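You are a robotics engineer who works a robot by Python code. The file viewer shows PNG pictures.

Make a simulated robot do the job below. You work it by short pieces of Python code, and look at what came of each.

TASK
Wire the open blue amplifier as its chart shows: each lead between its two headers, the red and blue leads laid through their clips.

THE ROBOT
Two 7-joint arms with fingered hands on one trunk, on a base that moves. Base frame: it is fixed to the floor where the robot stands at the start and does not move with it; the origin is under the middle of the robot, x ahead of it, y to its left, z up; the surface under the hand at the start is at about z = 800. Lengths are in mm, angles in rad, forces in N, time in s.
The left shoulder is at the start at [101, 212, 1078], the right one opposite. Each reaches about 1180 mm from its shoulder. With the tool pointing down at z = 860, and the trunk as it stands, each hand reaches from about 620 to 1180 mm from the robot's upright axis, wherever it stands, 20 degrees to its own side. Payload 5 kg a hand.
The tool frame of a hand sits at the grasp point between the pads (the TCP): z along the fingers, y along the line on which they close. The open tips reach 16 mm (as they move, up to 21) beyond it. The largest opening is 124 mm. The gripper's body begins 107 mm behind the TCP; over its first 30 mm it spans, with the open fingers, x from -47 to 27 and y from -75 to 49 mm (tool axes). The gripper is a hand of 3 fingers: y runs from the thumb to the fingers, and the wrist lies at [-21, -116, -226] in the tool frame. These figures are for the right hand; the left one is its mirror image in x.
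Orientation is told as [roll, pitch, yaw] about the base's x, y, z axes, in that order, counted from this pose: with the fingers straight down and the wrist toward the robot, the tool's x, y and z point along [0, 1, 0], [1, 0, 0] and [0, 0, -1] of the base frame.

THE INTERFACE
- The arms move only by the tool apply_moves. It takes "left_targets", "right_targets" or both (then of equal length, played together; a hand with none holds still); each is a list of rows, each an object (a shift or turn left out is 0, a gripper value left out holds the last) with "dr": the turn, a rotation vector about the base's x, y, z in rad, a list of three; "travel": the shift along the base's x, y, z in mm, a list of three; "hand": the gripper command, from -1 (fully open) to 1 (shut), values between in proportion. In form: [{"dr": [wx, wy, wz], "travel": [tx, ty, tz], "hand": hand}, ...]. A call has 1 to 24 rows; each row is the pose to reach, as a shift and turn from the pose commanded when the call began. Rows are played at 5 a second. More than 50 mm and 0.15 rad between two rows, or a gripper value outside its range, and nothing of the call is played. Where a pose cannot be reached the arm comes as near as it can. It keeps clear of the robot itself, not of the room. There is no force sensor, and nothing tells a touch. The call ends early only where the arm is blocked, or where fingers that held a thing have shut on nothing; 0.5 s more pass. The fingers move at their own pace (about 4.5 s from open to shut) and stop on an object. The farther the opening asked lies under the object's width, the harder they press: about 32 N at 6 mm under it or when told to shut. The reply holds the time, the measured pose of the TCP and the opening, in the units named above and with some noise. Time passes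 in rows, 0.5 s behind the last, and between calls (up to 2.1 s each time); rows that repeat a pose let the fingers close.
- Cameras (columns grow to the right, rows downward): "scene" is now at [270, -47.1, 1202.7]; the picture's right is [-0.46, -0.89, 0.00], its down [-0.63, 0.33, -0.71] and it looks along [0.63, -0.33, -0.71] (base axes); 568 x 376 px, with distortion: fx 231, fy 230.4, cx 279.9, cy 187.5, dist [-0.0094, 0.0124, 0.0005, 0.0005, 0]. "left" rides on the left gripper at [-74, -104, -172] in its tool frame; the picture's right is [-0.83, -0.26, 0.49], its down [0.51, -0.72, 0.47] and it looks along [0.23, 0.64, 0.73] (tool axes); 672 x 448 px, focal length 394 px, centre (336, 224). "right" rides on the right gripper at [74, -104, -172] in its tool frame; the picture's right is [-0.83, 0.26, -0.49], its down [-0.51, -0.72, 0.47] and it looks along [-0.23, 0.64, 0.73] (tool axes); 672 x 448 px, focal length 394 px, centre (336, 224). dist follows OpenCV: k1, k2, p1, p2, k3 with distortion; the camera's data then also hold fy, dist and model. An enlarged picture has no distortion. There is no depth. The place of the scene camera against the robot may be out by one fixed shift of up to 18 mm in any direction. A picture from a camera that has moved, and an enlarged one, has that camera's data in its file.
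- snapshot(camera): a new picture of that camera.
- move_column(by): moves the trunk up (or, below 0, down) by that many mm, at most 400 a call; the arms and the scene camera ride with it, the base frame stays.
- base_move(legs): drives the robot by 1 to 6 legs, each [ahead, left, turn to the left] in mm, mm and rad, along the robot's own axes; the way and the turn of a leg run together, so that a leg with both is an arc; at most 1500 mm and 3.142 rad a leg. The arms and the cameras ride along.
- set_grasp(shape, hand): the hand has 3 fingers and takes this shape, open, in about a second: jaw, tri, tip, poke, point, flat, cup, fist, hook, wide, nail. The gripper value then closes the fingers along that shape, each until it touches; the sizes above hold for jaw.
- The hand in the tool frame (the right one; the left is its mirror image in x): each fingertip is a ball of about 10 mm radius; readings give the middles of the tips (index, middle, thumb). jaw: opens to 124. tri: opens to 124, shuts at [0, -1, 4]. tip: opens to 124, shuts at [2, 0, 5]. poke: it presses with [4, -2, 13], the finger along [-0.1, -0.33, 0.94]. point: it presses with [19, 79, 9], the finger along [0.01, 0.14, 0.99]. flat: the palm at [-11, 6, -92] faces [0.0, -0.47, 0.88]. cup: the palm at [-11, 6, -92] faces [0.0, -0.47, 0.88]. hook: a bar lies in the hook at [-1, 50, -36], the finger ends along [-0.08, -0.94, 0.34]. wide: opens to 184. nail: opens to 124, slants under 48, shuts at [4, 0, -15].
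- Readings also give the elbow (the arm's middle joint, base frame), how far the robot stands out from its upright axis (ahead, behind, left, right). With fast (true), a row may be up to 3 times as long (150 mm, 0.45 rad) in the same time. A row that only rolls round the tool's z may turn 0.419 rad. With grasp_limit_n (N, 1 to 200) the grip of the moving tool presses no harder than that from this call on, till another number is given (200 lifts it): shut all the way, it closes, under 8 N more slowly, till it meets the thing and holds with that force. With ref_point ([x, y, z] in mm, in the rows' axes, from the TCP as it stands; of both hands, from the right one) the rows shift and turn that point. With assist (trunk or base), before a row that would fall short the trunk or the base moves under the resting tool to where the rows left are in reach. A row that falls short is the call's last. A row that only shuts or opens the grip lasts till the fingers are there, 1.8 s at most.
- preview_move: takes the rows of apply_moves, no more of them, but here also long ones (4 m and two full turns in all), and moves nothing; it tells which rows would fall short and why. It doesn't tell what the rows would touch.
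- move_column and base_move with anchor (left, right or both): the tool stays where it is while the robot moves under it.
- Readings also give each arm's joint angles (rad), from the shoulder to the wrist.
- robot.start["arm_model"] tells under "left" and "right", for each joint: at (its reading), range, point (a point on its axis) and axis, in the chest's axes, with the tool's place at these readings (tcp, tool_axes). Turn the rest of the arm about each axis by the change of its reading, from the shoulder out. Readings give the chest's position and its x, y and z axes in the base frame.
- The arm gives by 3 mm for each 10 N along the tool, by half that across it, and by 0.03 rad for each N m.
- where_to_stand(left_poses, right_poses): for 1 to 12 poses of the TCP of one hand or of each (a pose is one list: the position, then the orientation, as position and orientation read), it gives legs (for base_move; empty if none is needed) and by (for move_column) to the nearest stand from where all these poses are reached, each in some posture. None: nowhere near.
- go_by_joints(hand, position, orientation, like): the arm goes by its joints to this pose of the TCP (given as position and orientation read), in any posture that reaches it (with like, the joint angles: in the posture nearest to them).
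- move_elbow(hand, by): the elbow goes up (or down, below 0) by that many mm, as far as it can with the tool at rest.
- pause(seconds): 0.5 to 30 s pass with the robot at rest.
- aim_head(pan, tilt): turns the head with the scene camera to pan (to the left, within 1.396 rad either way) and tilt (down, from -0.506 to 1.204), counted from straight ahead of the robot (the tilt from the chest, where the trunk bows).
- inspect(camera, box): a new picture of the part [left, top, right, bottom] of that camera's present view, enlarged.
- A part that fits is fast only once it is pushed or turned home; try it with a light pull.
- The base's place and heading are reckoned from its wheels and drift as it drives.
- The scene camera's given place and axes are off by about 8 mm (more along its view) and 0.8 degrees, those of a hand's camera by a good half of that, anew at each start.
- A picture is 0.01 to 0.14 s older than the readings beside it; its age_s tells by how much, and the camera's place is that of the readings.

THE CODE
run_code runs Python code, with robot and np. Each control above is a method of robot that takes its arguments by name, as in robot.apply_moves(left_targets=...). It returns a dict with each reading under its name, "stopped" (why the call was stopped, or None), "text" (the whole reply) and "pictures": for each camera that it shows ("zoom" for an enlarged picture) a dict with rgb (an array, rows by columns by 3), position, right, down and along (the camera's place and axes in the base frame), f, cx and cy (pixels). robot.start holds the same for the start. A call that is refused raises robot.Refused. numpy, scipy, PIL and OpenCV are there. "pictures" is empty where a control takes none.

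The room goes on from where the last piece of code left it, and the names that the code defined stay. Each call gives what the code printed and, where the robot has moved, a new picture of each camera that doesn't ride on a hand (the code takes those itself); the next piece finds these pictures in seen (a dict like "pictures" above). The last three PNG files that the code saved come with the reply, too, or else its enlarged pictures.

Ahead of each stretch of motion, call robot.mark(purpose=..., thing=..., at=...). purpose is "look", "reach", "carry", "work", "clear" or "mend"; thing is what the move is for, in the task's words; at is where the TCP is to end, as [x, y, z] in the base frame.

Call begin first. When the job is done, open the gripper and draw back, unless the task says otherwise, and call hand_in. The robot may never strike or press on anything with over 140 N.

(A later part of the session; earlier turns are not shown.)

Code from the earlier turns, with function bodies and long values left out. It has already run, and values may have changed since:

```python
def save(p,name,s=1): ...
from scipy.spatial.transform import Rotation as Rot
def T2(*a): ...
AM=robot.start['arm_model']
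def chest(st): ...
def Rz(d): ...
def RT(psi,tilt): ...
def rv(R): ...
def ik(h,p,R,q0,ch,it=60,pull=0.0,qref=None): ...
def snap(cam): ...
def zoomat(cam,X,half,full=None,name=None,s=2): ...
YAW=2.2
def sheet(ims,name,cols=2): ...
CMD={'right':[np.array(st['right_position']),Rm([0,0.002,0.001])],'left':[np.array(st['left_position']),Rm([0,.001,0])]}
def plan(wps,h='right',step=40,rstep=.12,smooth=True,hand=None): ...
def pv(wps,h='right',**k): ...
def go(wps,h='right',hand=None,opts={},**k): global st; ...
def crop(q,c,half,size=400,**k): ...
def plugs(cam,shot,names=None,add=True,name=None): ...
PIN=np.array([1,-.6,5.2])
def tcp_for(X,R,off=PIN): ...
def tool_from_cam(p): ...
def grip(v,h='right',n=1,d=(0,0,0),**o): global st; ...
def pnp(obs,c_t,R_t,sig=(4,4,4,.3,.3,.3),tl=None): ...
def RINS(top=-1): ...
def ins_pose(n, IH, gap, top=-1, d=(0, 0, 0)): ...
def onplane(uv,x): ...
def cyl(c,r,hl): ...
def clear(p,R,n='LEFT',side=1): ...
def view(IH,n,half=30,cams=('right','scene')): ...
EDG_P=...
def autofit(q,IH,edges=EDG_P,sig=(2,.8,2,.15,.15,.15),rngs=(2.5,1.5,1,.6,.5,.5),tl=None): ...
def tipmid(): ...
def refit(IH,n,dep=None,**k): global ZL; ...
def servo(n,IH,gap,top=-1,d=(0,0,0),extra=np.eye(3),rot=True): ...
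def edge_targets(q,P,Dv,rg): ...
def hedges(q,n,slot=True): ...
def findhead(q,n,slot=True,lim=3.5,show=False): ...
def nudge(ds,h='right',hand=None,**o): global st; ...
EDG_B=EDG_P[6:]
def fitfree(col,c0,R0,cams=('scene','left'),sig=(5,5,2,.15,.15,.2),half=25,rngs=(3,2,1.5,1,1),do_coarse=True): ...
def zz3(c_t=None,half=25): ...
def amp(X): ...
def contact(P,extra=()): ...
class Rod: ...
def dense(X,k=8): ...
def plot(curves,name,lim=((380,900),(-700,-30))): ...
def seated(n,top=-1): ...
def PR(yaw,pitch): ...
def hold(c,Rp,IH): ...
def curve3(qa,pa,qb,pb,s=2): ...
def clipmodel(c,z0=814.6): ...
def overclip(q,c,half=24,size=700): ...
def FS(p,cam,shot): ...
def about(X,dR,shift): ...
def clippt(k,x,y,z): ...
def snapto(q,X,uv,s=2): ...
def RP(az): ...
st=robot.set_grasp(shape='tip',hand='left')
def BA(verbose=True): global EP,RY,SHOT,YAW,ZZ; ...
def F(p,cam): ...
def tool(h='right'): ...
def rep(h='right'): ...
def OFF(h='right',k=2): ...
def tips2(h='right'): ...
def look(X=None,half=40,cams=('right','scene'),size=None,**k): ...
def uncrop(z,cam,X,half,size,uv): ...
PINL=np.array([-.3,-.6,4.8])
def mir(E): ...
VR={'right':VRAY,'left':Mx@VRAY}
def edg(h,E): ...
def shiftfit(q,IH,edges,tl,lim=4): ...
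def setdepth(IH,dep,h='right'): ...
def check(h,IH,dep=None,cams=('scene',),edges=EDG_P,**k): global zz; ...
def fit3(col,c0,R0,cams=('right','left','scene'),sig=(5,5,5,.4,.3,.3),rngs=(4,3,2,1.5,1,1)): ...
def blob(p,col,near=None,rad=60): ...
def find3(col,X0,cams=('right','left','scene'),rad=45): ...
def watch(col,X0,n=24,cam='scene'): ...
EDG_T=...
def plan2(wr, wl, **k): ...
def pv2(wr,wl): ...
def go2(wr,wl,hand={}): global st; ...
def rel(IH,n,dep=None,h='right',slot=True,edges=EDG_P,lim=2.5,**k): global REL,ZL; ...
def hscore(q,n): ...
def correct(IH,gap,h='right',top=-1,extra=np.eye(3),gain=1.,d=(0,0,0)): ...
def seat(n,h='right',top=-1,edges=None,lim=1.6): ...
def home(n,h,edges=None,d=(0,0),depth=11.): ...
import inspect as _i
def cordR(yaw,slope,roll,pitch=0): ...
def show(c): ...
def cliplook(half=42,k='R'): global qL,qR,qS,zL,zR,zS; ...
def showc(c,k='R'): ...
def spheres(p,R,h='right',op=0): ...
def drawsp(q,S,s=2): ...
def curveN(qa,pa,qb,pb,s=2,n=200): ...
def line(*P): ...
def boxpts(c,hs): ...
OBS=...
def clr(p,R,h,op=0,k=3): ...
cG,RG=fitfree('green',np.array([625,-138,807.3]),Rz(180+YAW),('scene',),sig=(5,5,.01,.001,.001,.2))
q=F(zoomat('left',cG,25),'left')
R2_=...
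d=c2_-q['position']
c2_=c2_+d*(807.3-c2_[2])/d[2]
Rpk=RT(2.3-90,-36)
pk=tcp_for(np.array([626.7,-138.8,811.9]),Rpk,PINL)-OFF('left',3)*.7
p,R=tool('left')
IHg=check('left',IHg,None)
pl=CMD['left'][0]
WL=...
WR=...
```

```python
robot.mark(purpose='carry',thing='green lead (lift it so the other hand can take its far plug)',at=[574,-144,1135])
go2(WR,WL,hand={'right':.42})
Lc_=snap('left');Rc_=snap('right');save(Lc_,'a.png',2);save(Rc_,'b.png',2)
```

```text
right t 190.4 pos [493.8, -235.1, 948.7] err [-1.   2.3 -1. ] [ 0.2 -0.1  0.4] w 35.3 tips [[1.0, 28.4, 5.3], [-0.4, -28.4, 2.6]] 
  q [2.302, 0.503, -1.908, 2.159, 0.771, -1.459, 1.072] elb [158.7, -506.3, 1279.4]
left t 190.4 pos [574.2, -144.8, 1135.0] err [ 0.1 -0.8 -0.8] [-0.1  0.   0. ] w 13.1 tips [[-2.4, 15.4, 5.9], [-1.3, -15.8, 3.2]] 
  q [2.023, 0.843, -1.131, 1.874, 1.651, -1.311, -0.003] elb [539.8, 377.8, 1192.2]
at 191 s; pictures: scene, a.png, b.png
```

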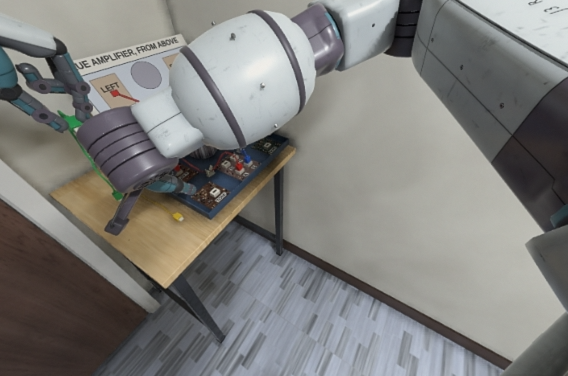

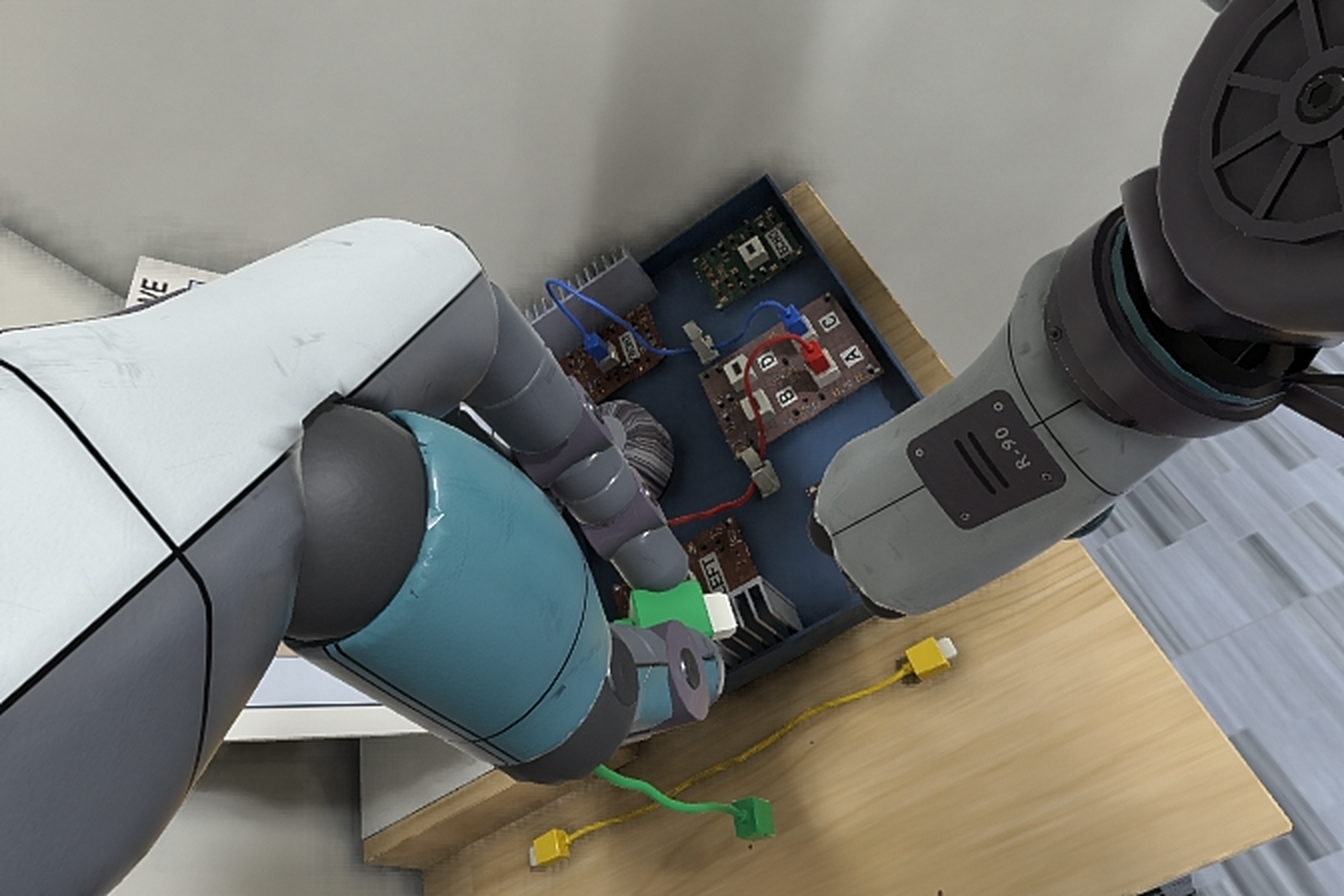

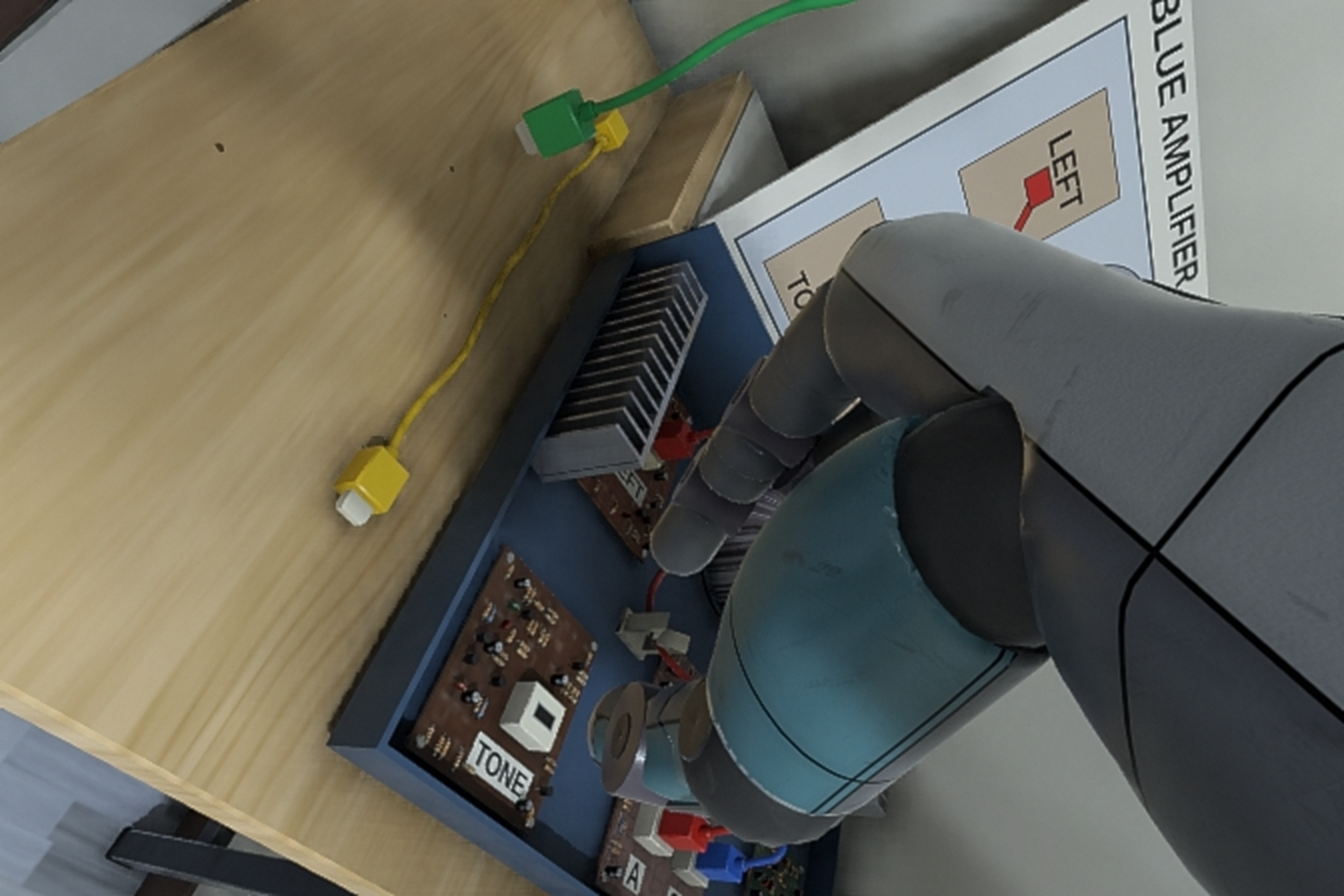

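```python
X0=T2((Lc_,'left',(753,818),2),(Rc_,'right',(558,124),2));print(X0)
X=find3('green',X0[0],('right','left'),rad=22)
cH,RH=fit3('green',X,RINS(),('right','left'));print(cH,RH)
```

```text
(array([ 659.328, -147.595,  891.765]), [1.08, 1.08])
blob [ 664.63  -146.622  893.17 ] [0.88, 0.88]
  fit green 119 pts, med 0.06 x [ 0.01  0.   -0.01] [-0.1 -0.  -0.1]
[ 665.21  -146.388  892.238] [0.56, 0.56]
vs upright [ -0.22    1.109 -11.317]
[ 665.21  -146.388  892.238] [[-0.02  -0.166 -0.986]
 [-0.002 -0.986  0.166]
 [-1.     0.005  0.019]]
at 192 s; pictures: a.png
```

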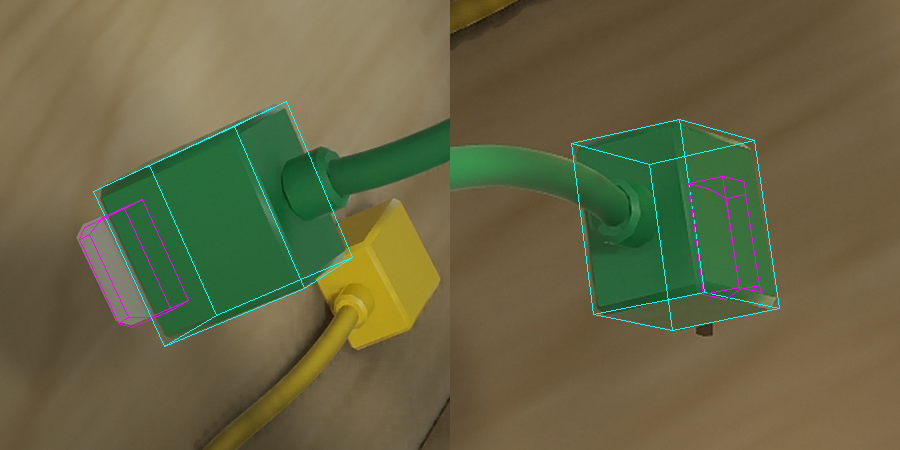

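```python
qL,qR=F(Lc_,'left'),F(Rc_,'right')
gc=curveN(qR,[(592,108),(630,97),(670,76),(710,50),(750,25),(790,9),(850,0)],qL,[(742,814),(722,807),(700,808),(675,805),(655,793),(635,783),(612,778)])
gc=gc+(cH-X0[0])*1;print(gc[::4].round(1))
OBS['gh']=(np.r_[gc,line(gc[-1],(650,-145,1110),(620,-145,1145),(590,-145,1140))],2)
pL_,RL_=tool('left');SL=spheres(pL_,RL_,'left')
def hh(p,R,SL):
    S=spheres(p,R);S[S[:,4]==13,3]=52;D=np.linalg.norm(S[:,None,:3]-SL[None,:,:3],axis=2)-S[:,3:4]-SL[:,3];return D.min().round()
Rh=RT(YAW-11.3,-33);Xp=cH-3*RH[:,0]-1.5*RH[:,1];ph=tcp_for(Xp,Rh,PIN);print(Xp,ph)
W=[(np.array([540,-135,935.]),RT(-3,-33),35),(ph+[0,38,22],Rh,30),(ph+Rz(-9.5)@[0,24,17],Rh,12)]
for p,R in plan(W+[(ph,Rh,8)]): print(p.round(),clr(p,R,'right',16,2),hh(p,R,SL))
pv(W+[(ph,Rh,8)])
```

```text
[[ 663.7 -145.7  909.3]
 [ 660.3 -144.8  921.4]
 [ 660.  -144.9  932.5]
 [ 657.9 -143.7  944.6]
 [ 657.3 -141.9  956. ]
 [ 657.2 -140.4  966.5]
 [ 656.5 -138.9  976.8]
 [ 659.5 -139.7  984.9]
 [ 661.1 -141.8  994.9]
 [ 662.8 -145.1 1006.4]]
[ 665.517 -144.903  895.229] [ 666.438 -143.036  900.135]
[ 499. -229.  949.] [(102, 'wall', 8), (106, 'gh', 4)] 76.0
[ 511. -201.  945.] [(91, 'gh', 2), (109, 'wall', 8)] 69.0
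[ 524. -172.  940.] [(73, 'gh', 2), (123, 'wall', 8)] 65.0
[ 539. -144.  936.] [(60, 'gh', 2), (144, 'wall', 8)] 66.0
[ 560. -130.  933.] [(42, 'gh', 5), (160, 'wall', 8)] 61.0
[ 589. -123.  930.] [(18, 'gh', 5), (176, 'wall', 8)] 51.0
[ 615. -117.  927.] [(9, 'gh', 5), (194, 'wall', 8)] 50.0
[ 643. -110.  924.] [(20, 'gh', 0), (209, 'redL', 0)] 55.0
[ 663. -108.  922.] [(28, 'gh', 6), (209, 'redL', 0)] 61.0
[ 669. -116.  918.] [(23, 'gh', 8), (202, 'redL', 0)] 57.0
[ 670. -123.  914.] [(18, 'gh', 8), (195, 'redL', 0)] 52.0
[ 669. -130.  910.] [(13, 'gh', 6), (188, 'redL', 0)] 49.0
[ 668. -135.  906.] [(8, 'gh', 6), (182, 'redL', 0)] 46.0
[ 667. -141.  902.] [(4, 'gh', 6), (176, 'redL', 0)] 43.0
[ 666. -143.  900.] [(2, 'gh', 6), (174, 'redL', 0)] 42.0
15 every row is in reach
right fingertips at the last pose, as now bent (base frame): [[694.0, -148.0, 895.0], [666.0, -121.0, 954.0], [637.0, -139.0, 897.0]]
at 192 s; pictures: scene
```

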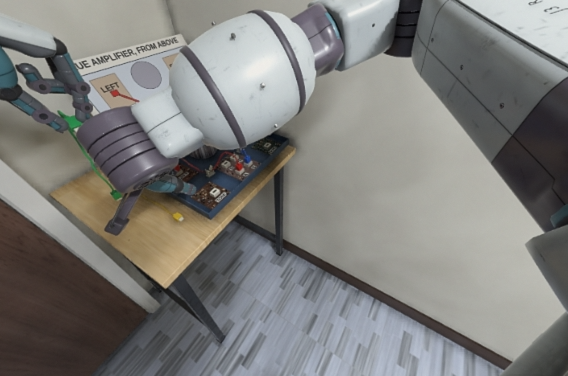

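```python
W=[(np.array([555,-118,935.]),RT(-3,-33),35),(ph+[-6,36,22],Rh,30),(ph+Rz(-9.5)@[0,22,16],Rh,12)]
robot.mark(purpose='reach',thing='green lead, hanging plug',at=list(map(float,ph)))
go(W,'right')
X=find3('green',cH,('right',),rad=22) if False else cH
zz=look(cH,40,('right','left','scene'),500,plugs=[(cH,RH)])
```

```text
right t 195.8 pos [669.6, -117.8, 914.6] err [-0.8  2.2 -0.4] [-0.   0.   0.3] w 35.3 tips [[1.0, 28.4, 5.3], [-0.4, -28.4, 2.6]] 
  q [1.808, 0.051, -1.414, 1.541, 0.431, -1.782, 0.766] elb [285.3, -335.2, 1071.0]
at 196 s; pictures: scene, d.png
```

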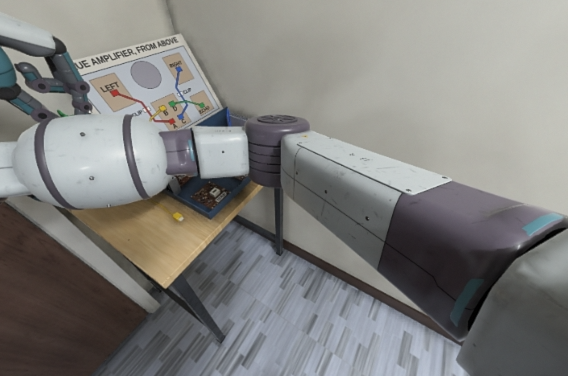

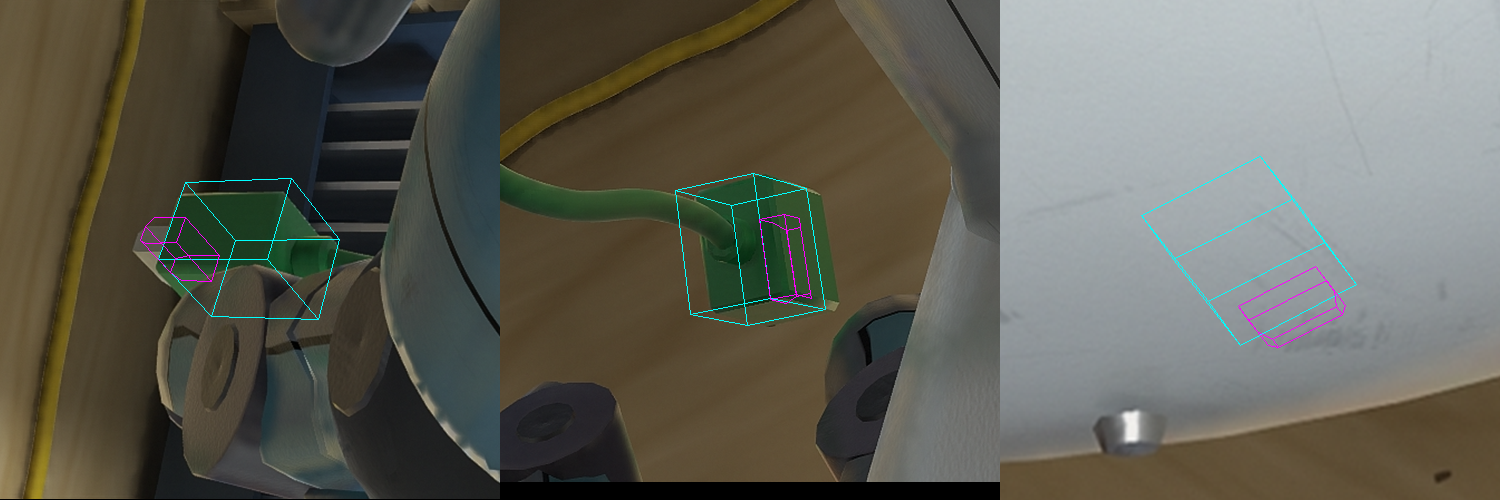

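```python
print(np.array(AM['right']['range']).round(2))
cH,RH=fit3('green',cH+[-2.5,0,0],RH,('right','left'),sig=(3,3,3,.1,.05,.05),rngs=(2,1.5,1,1));print(cH)
p,R=tool();print(p-CMD['right'][0],OFF())
```

```text
[[-1.15  2.97]
 [-0.4   2.57]
 [-2.57  2.57]
 [ 0.03  2.51]
 [-2.86  2.86]
 [-2.01  2.01]
 [-3.    3.  ]]
  fit green 93 pts, med 0.06 x [-0.07 -0.1  -0.1 ] [-3.2  2.  -0.6]
[ 662.773 -145.313  891.976] [0.39, 0.39]
vs upright [ 2.941  1.407 -9.783]
[ 662.773 -145.313  891.976]
[-1.444  0.837  0.682] [-0.928  2.255 -0.695]
at 196 s; pictures: a.png
```

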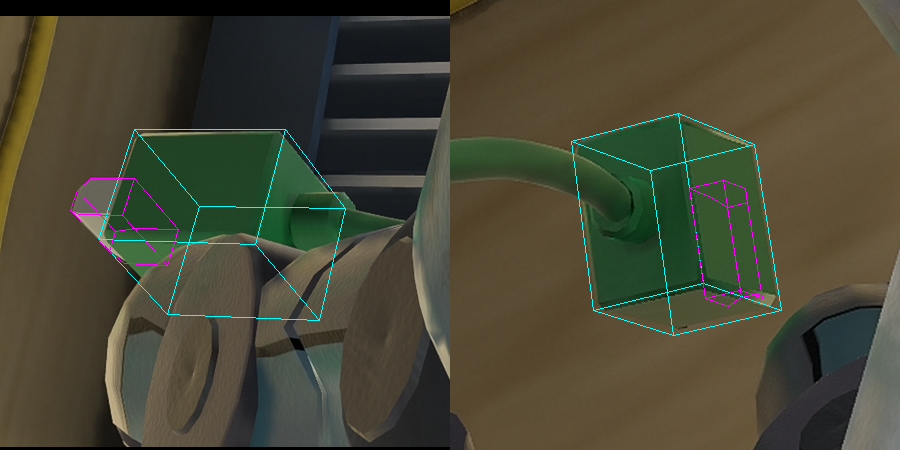

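```python
Rh=RT(YAW-10.3,-33);Xp=cH+[0.2,1,3];ph=tcp_for(Xp,Rh,PIN)-OFF()
go([(ph,Rh,9)],'right',hand=.52,smooth=False)
p,R=tool();print('plug in hand',R.T@(cH-p))
IHd=check('right',(R.T@(cH-p),R.T@RH),None,('left',),EDG_T);print(IHd[1].T@(PIN-IHd[0]))
```

```text
right t 197.3 pos [664.9, -142.9, 900.6] err [0.1 1.7 0.3] [-0.  -0.1 -0.1] w 28.4 tips [[1.6, 24.5, 5.1], [-0.2, -25.0, 4.5]] 
  q [1.789, 0.099, -1.419, 1.567, 0.417, -1.749, 0.756] elb [275.0, -351.8, 1060.5]
plug in hand [ 2.728 -1.733  9.253]
autofit med 0.05 in hand [ 4.36 -1.38  9.03] rot [0.8 0.  2.1] vs upright [  0.9   1.5 -10.6]
free depth 5.227736108043156 tips 3.5542791236713707
[-5.072  0.665 -0.637]
at 197 s; pictures: scene, d.png
```

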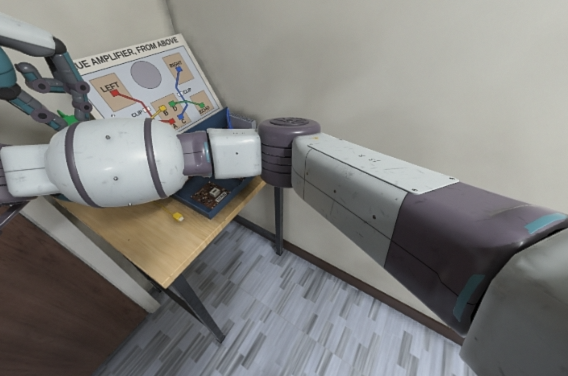

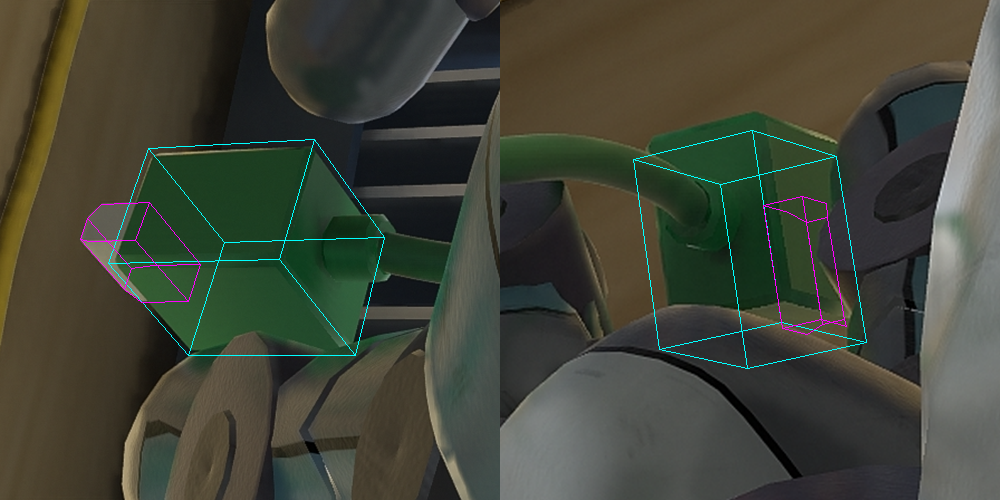

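```python
grip(1,'right',2,np.array((-.5,-.3,-2.)))
grip(1,'right',1)
IHd=check('right',(IHd[0]-2*IHd[1][:,0]+[0,.8,0],IHd[1]),None,('left',),EDG_T);print(IHd[1].T@(PIN-IHd[0]),IHd[1])
```

```text
right t 198.3 pos [665.1, -144.0, 897.4] err [ 0.6  0.9 -0.9] [-0.2 -0.1 -0.4] w 10.4 tips [[3.0, 15.1, 6.3], [0.6, -17.6, 4.0]] 
  q [1.785, 0.099, -1.421, 1.567, 0.415, -1.747, 0.757] elb [273.2, -356.2, 1060.9]
right t 199.2 pos [665.1, -144.0, 897.5] err [ 0.6  0.9 -0.8] [-0.2 -0.1 -0.4] w 8.6 tips [[3.8, 13.2, 5.5], [-3.4, -14.6, 1.8]] 
  q [1.785, 0.099, -1.421, 1.567, 0.415, -1.747, 0.757] elb [273.2, -356.2, 1060.9]
autofit med 0.12 in hand [ 1.53 -2.16  5.49] rot [-11.2  -5.8  -0.2] vs upright [1.4 7.1 0.4]
free depth 2.9279059403518315 tips 2.573372682642792
[-0.731  0.566 -1.399] [[ 0.546 -0.805 -0.23 ]
 [-0.129  0.191 -0.973]
 [ 0.828  0.561 -0.   ]]
at 200 s; pictures: scene, d.png
```

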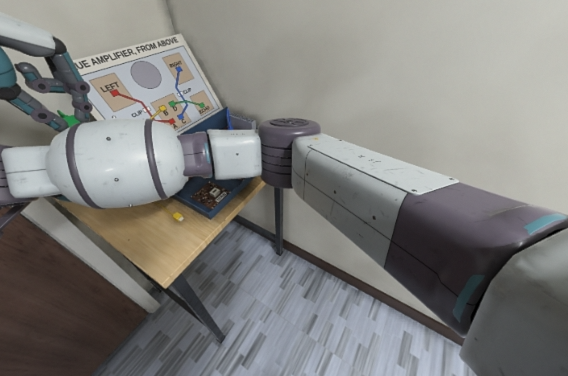

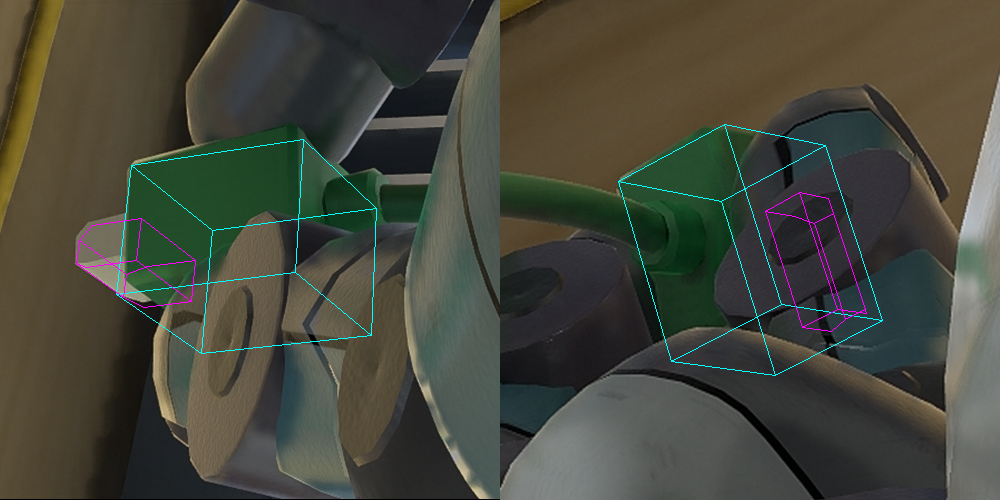

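```python
p,R=tool();zz=look(p+R@IHd[0],22,('right','left'));print(st['right_fingertips'])
```

```text
[[3.8, 13.2, 5.5], [-13.0, -4.0, -65.3], [-3.4, -14.6, 1.8]]
at 200 s; pictures: a.png, b.png
```

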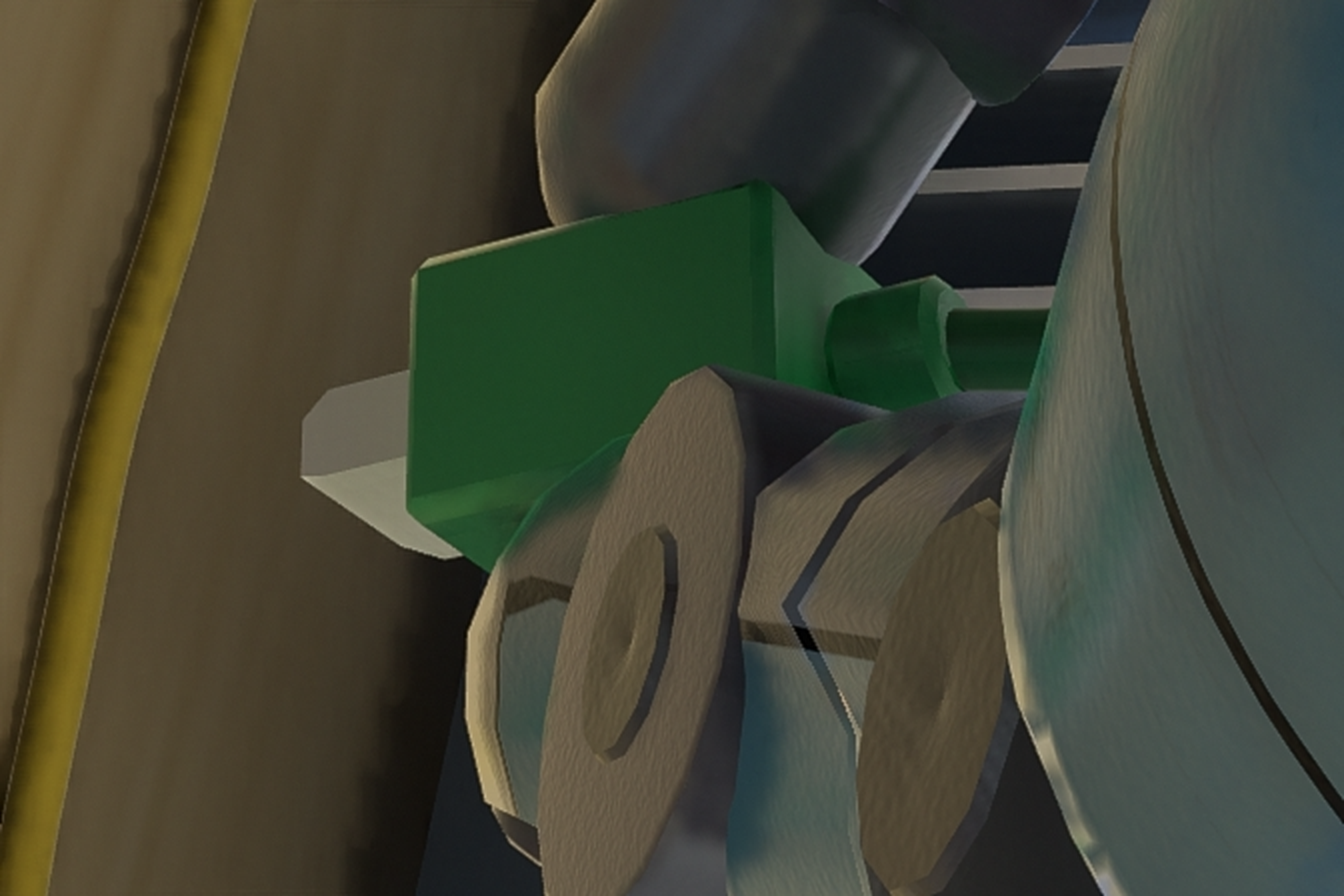

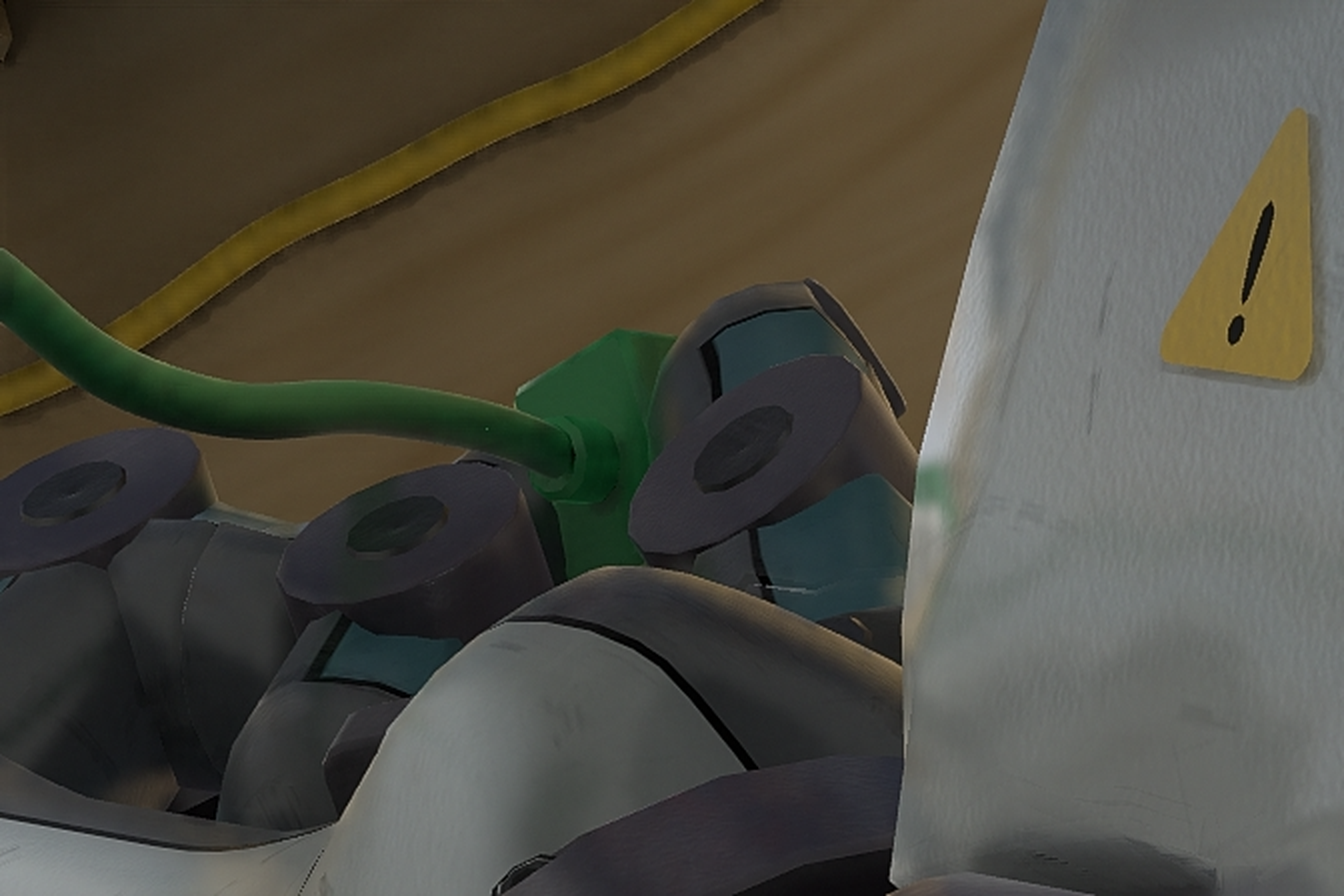

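```python
pts=[((18,-5,-1.3),(303,418)),((18,-5,1.3),(302,477)),((16,-6,-2.3),(328,390)),((18,5,1.3),(402,545)),((16,6,2.3),(445,558)),((9.7,-8.7,-6.3),(415,268)),((-9.5,-8.7,-6.3),(760,182)),((9.7,-8.7,6.3),(408,505))]
IHd=pnp([(zz[0],'right',pts)],*IHd)
IHd=autofit(F(zz[0],'right'),IHd,edges=EDG_T[:10]+[((-10,-8.1,-6),(-10,-8.1,1))],rngs=(.8,.6,.5,.5));print(IHd[0]@VR['right'],IHd[1],IHd[1].T@(np.array([.2,-.7,3.7])-IHd[0]))
p,R=tool();sheet([crop(F(z,c),p+R@IHd[0],24,600,plugs=[(p+R@IHd[0],R@IHd[1])]) for z,c in zip(zz,('right','left'))],'a.png')
for g in (20,0,-8):
    p,R=ins_pose('D',IHd,g);q,e,m,P=ik('right',p,R,st['right_joint angles'],chest(st));print(g,p,clr(p,R,'right',-8),clr(p,R,'right',4),m,P[5])
print(R)
```

```text
res [ 0.   0.   0.   0.5  2.2  0.  -2.   0.5 -0.3 -0.2 -0.9 -0.3  1.  -0.3 -0.1  0.1 -0.3 -0.3  0.7]
in hand [1.839 0.223 6.743] t [ 0.522 -0.222  0.823] w [-0.805  0.188  0.562] rot [ 0.114 -5.505 -0.046]
autofit med 0.06 in hand [1.96 0.19 6.97] rot [-0.1 -0.1 -0.3] vs upright [ 1.5 12.7  0.4]
5.107145275133396 [[ 0.526 -0.802 -0.282]
 [-0.224  0.189 -0.956]
 [ 0.82   0.566 -0.081]] [-3.41  -0.612  1.607]
20 [ 582.567 -489.996  875.424] [(5, 'redA', 9), (12, 'bluC', 8), (30, 'pC', 8)] [(4, 'redA', 9), (8, 'bluC', 8), (25, 'pC', 8)] 0.7224060893062139 [ 443.663 -361.792 1045.602]
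0 [ 582.567 -489.996  855.424] [(-11, 'redA', 10), (11, 'bluC', 9), (16, 'pC', 9)] [(-11, 'redA', 10), (11, 'bluC', 9), (13, 'pC', 9)] 0.7379338868938512 [ 443.663 -361.792 1025.602]
-8 [ 582.567 -489.996  847.424] [(-17, 'redA', 10), (12, 'pA', 9), (13, 'pC', 9)] [(-17, 'redA', 10), (9, 'pA', 9), (9, 'pC', 9)] 0.7446688524277663 [ 443.663 -361.792 1017.602]
[[ 0.257  0.961  0.098]
 [ 0.811 -0.159 -0.564]
 [-0.526  0.224 -0.82 ]]
at 200 s; pictures: a.png
```

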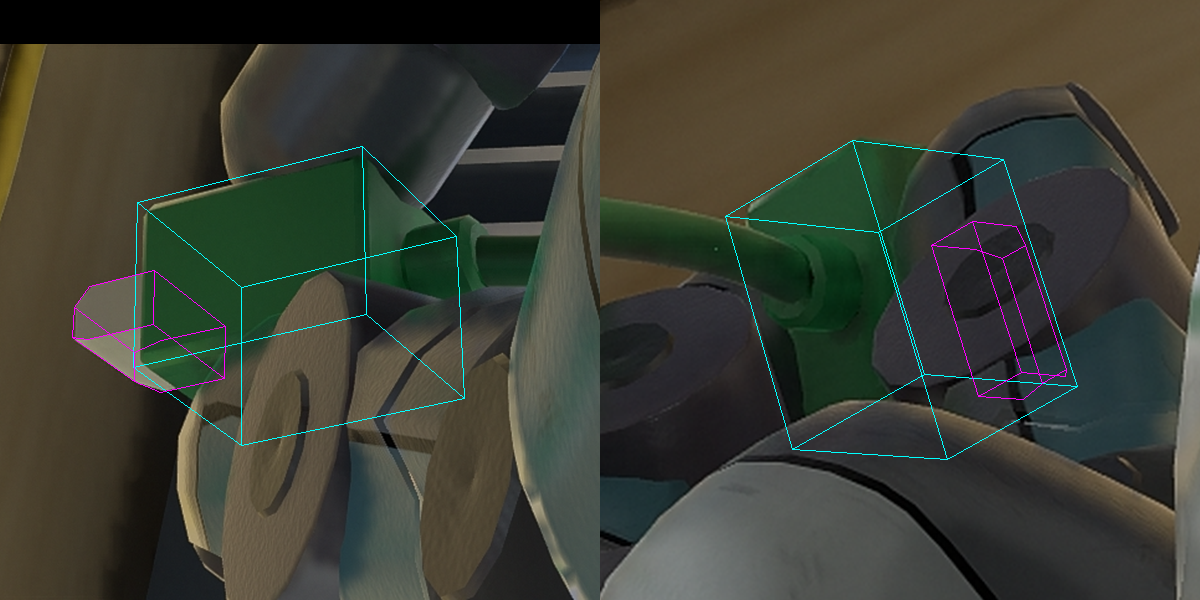

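```python
Rn=RT(YAW,-33).T@RINS();SK=IHd[1]@Rn.T;print('skew',np.degrees(rv(SK)))
for tl in (-30,-25,-20,-15,-10):
    for g in (0,.5,1):
        Rk=Rot.from_rotvec(g*rv(SK)).as_matrix()@RT(YAW,tl).T@RINS();IH=(np.array([.2,-.7,4.])+3.5*Rk[:,0],Rk)
        p,R=ins_pose('D',IH,-8);print(tl,g,clr(p,R,'right',-8),clr(p,R,'right',2,2))
for tl in (5,12,20,28):
    for g in (0,1):
        Rk=Rot.from_rotvec(g*rv(SK)).as_matrix()@RT(YAW,tl).T@RINS();IH=(np.array([.2,-.7,4.])+3.5*Rk[:,0],Rk)
        p,R=ins_pose('B',IH,-8);print('B',tl,g,clr(p,R,'right',-8),clr(p,R,'right',2,2))
```

```text
skew [  4.83    0.957 -16.358]
-30 0 [(0, 'redA', 10), (6, 'bluC', 9), (17, 'pC', 9)] [(0, 'redA', 10), (5, 'bluC', 9)]
-30 0.5 [(-7, 'redA', 10), (9, 'bluC', 9), (15, 'pC', 9)] [(-7, 'redA', 10), (8, 'bluC', 9)]
-30 1 [(-15, 'redA', 10), (13, 'bluC', 9), (14, 'pC', 9)] [(-14, 'redA', 10), (11, 'pC', 9)]
-25 0 [(5, 'bluC', 9), (5, 'redA', 10), (17, 'pC', 9)] [(3, 'bluC', 9), (5, 'redA', 10)]
-25 0.5 [(-2, 'redA', 10), (7, 'bluC', 9), (15, 'pC', 9)] [(-2, 'redA', 10), (6, 'bluC', 9)]
-25 1 [(-9, 'redA', 10), (11, 'bluC', 9), (14, 'pC', 9)] [(-9, 'redA', 10), (11, 'bluC', 9)]
-20 0 [(3, 'bluC', 9), (11, 'redA', 10), (17, 'pC', 9)] [(1, 'bluC', 9), (11, 'redA', 10)]
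-20 0.5 [(4, 'redA', 10), (5, 'bluC', 9), (15, 'pC', 9)] [(4, 'bluC', 9), (4, 'redA', 10)]
-20 1 [(-4, 'redA', 10), (9, 'bluC', 9), (14, 'pC', 9)] [(-4, 'redA', 10), (9, 'bluC', 9)]
-15 0 [(1, 'bluC', 9), (16, 'redA', 10), (18, 'pC', 9)] [(-1, 'bluC', 9), (15, 'pC', 9)]
-15 0.5 [(3, 'bluC', 9), (9, 'redA', 10), (16, 'pC', 9)] [(2, 'bluC', 9), (9, 'redA', 10)]
-15 1 [(2, 'redA', 10), (7, 'bluC', 9), (15, 'pC', 9)] [(2, 'redA', 10), (7, 'bluC', 9)]
-10 0 [(-1, 'bluC', 9), (18, 'pC', 9), (22, 'redA', 10)] [(-4, 'bluC', 9), (16, 'pC', 9)]
-10 0.5 [(1, 'bluC', 9), (15, 'redA', 10), (16, 'pC', 9)] [(0, 'bluC', 9), (13, 'pC', 9)]
-10 1 [(5, 'bluC', 9), (7, 'redA', 10), (15, 'pC', 9)] [(4, 'bluC', 9), (7, 'redA', 10)]
B 5 0 [(-5, 'redA', 9), (18, 'pA', 9), (28, 'bluC', 9)] [(-6, 'redA', 9), (15, 'pA', 9)]
B 5 1 [(-13, 'redA', 9), (16, 'pA', 9), (36, 'bluC', 6)] [(-13, 'redA', 9), (13, 'pA', 9)]
B 12 0 [(0, 'redA', 9), (18, 'pA', 9), (23, 'bluC', 9)] [(0, 'redA', 9), (15, 'pA', 9)]
B 12 1 [(-11, 'redA', 9), (17, 'pA', 9), (32, 'bluC', 6)] [(-13, 'redA', 9), (14, 'pA', 9)]
B 20 0 [(6, 'redA', 9), (16, 'bluC', 10), (17, 'pA', 9)] [(6, 'redA', 9), (14, 'pA', 9)]
B 20 1 [(-6, 'redA', 9), (16, 'pA', 9), (27, 'bluC', 10)] [(-7, 'redA', 9), (14, 'pA', 9)]
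B 28 0 [(9, 'bluC', 10), (12, 'redA', 9), (17, 'pA', 9)] [(9, 'bluC', 10), (10, 'redA', 9)]
B 28 1 [(0, 'redA', 9), (17, 'pA', 9), (20, 'bluC', 10)] [(-1, 'redA', 9), (14, 'pA', 9)]
at 200 s; pictures: none, as the robot has not moved
```

```python
robot.mark(purpose='mend',thing='green lead, hanging plug (pinch it square)',at=list(map(float,ph)))
Rh=RT(YAW-10.3,-30.5)@Rz(6);p0,R0=CMD['right'];ph=p0+R0@PIN-Rh@PIN+[0,.5,0]
grip(.6,'right',1)
go([(ph,Rh,5)],'right',hand=.6,smooth=False)
p,R=tool();print('plug in hand',R.T@(cH-p))
IHd=check('right',(R.T@(cH-p),R.T@RH),None,('left',),EDG_T);print(IHd[1].T@(PIN-IHd[0]),IHd[1])
```

```text
right t 201.5 pos [665.1, -144.0, 897.5] err [ 0.6  0.9 -0.8] [-0.2 -0.1 -0.4] w 25.8 tips [[1.9, 21.9, 5.2], [-1.2, -24.0, 3.9]] 
  q [1.785, 0.099, -1.421, 1.567, 0.415, -1.747, 0.757] elb [273.2, -356.2, 1060.9]
right t 202.3 pos [664.7, -144.3, 897.9] err [ 0.1  0.9 -1.2] [ 0.2  0.1 -0. ] w 25.9 tips [[1.9, 21.9, 5.2], [-1.2, -24.0, 3.9]] 
  q [1.765, 0.098, -1.4, 1.573, 0.379, -1.777, 0.846] elb [277.5, -350.9, 1052.1]
plug in hand [ 0.618 -0.811  5.372]
autofit med 0.05 in hand [ 2.97 -3.36  7.02] rot [-1.1 -0.2  3.2] vs upright [-0.2  1.7 -8.6]
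free depth 3.1270211370202716 tips 3.090094090947204
[-2.768  1.108 -2.434] [[ 0.494 -0.857 -0.143]
 [-0.079  0.12  -0.99 ]
 [ 0.866  0.501 -0.009]]
at 203 s; pictures: scene, d.png
```

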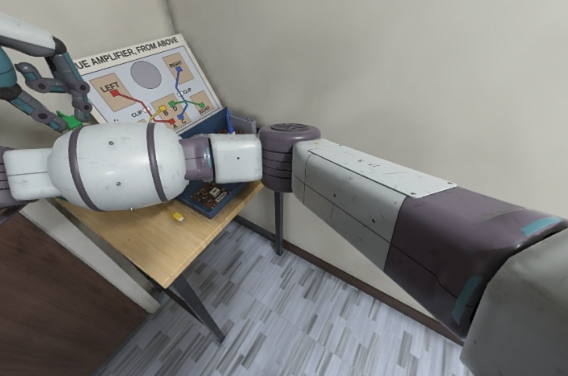

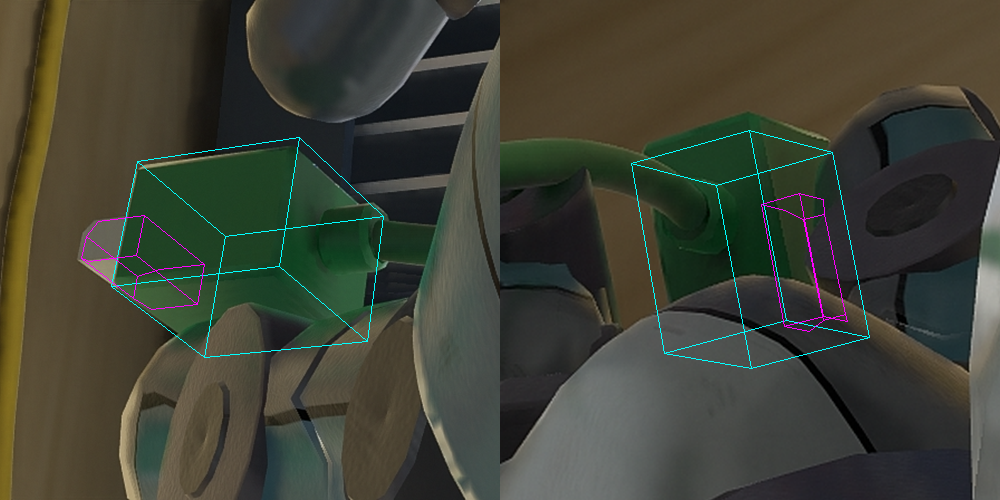

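```python
grip(1,'right',2,np.array((-1.5,0,0.3)),grasp_limit_n=22)
grip(1,'right',1)
IHd=check('right',(IHd[0]+[0,2,0],IHd[1]),None,('left',),EDG_T);print(IHd[1].T@(PIN-IHd[0]),IHd[1])
```

```text
right t 206.2 pos [661.6, -142.5, 897.6] err [-0.9  1.9 -1.5] [0.2 0.1 0. ] w 7.6 tips [[1.5, 15.5, 5.7], [-0.2, -14.8, 3.1]] 
  q [1.765, 0.099, -1.4, 1.576, 0.377, -1.78, 0.846] elb [273.8, -352.8, 1050.7]
right t 207.1 pos [661.6, -142.5, 897.7] err [-0.9  1.9 -1.4] [0.2 0.1 0. ] w 7.8 tips [[3.6, 14.6, 4.9], [-1.6, -12.4, 3.3]] 
  q [1.765, 0.099, -1.4, 1.576, 0.377, -1.78, 0.846] elb [273.8, -352.8, 1050.7]
autofit med 0.11 in hand [3.82 0.21 6.28] rot [-2.4 -3.3 -0.9] vs upright [ 0.9  5.  -6.2]
free depth 3.9280461319652047 tips 3.5219840356523444
[-2.219  1.689  1.416] [[ 0.498 -0.842 -0.208]
 [-0.138  0.159 -0.977]
 [ 0.856  0.515 -0.037]]
at 208 s; pictures: scene, d.png
```

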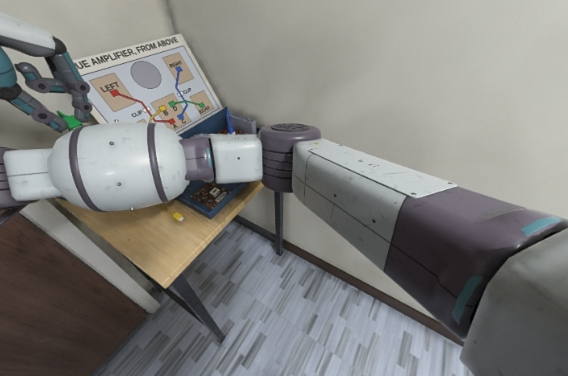

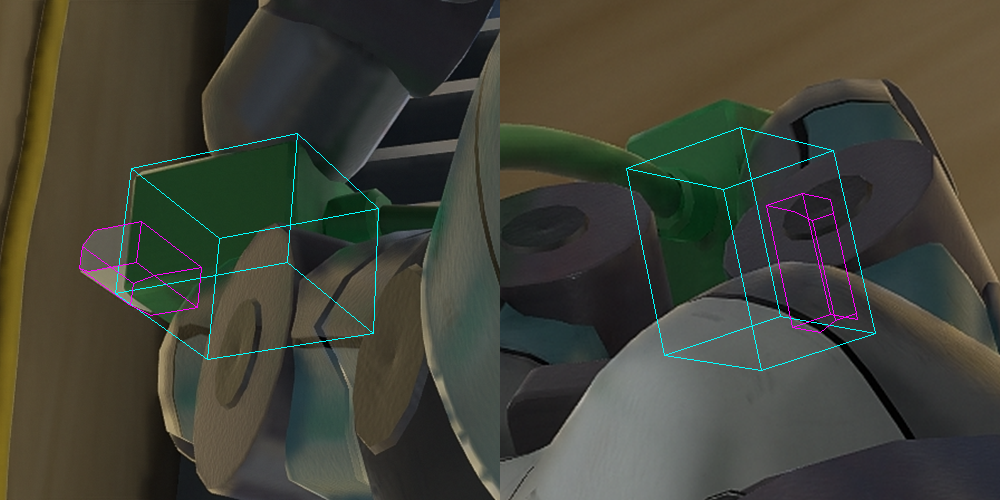

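```python
EDG_T2=[((18,-5,1.3),(18,-5,-1.3)),((18,-5,-1.3),(16,-6,-2.3)),((18,-5,1.3),(18,5,1.3)),((18,5,1.3),(16,6,2.3)),((16,-6,-2.3),(12.5,-6,-2.3)),((16,-6,2.3),(12.5,-6,2.3)),((9.7,-8.5,-6),(9.7,-8.5,6)),((9,-8.5,-6.6),(-9,-8.5,-6.6)),((-9.6,-8,-6.5),(-9.6,-1,-6.5)),((9.7,-8,6.5),(9.7,-3,6.5)),((-10,-8.1,-6),(-10,-8.1,1))]
IHd=check('right',IHd,None,('left',),EDG_T2,sig=(3,3,3,.15,.15,.15));print(IHd[1].T@(PIN-IHd[0]),IHd[1])
p,R=tool();crop(F(zz[0],'right'),p+R@IHd[0],24,1000,plugs=[(p+R@IHd[0],R@IHd[1])]).save('a.png')
for g in (20,0,-8):
    p,R=ins_pose('D',IHd,g);print(g,p,clr(p,R,'right',-8),clr(p,R,'right',4))
Rc_=snap('right');p,R=tool();drawsp(F(Rc_,'right'),[s for s in spheres(p,R,'right',-8) if s[4] in (8,9,10,11)],1.5).save('b.png')
```

```text
autofit med 0.09 in hand [2.99 1.66 8.78] rot [-0.6 -0.8 -0.9] vs upright [ 1.8  5.8 -5.6]
free depth 6.923125440951967 tips 3.5219840356523444
[-3.695 -0.615  2.8  ] [[ 0.508 -0.832 -0.224]
 [-0.155  0.168 -0.974]
 [ 0.847  0.529 -0.044]]
20 [ 581.193 -490.02   877.419] [(10, 'redA', 9), (11, 'bluC', 8), (31, 'pC', 8)] [(7, 'bluC', 8), (10, 'redA', 9), (25, 'pC', 8)]
0 [ 581.193 -490.02   857.419] [(-4, 'redA', 10), (9, 'bluC', 9), (18, 'pC', 9)] [(-4, 'redA', 10), (8, 'bluC', 9), (15, 'pC', 9)]
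-8 [ 581.193 -490.02   849.419] [(-11, 'redA', 10), (11, 'bluC', 9), (13, 'pC', 9)] [(-11, 'redA', 10), (10, 'bluC', 9), (10, 'pC', 9)]
at 208 s; pictures: d.png, a.png, b.png
```

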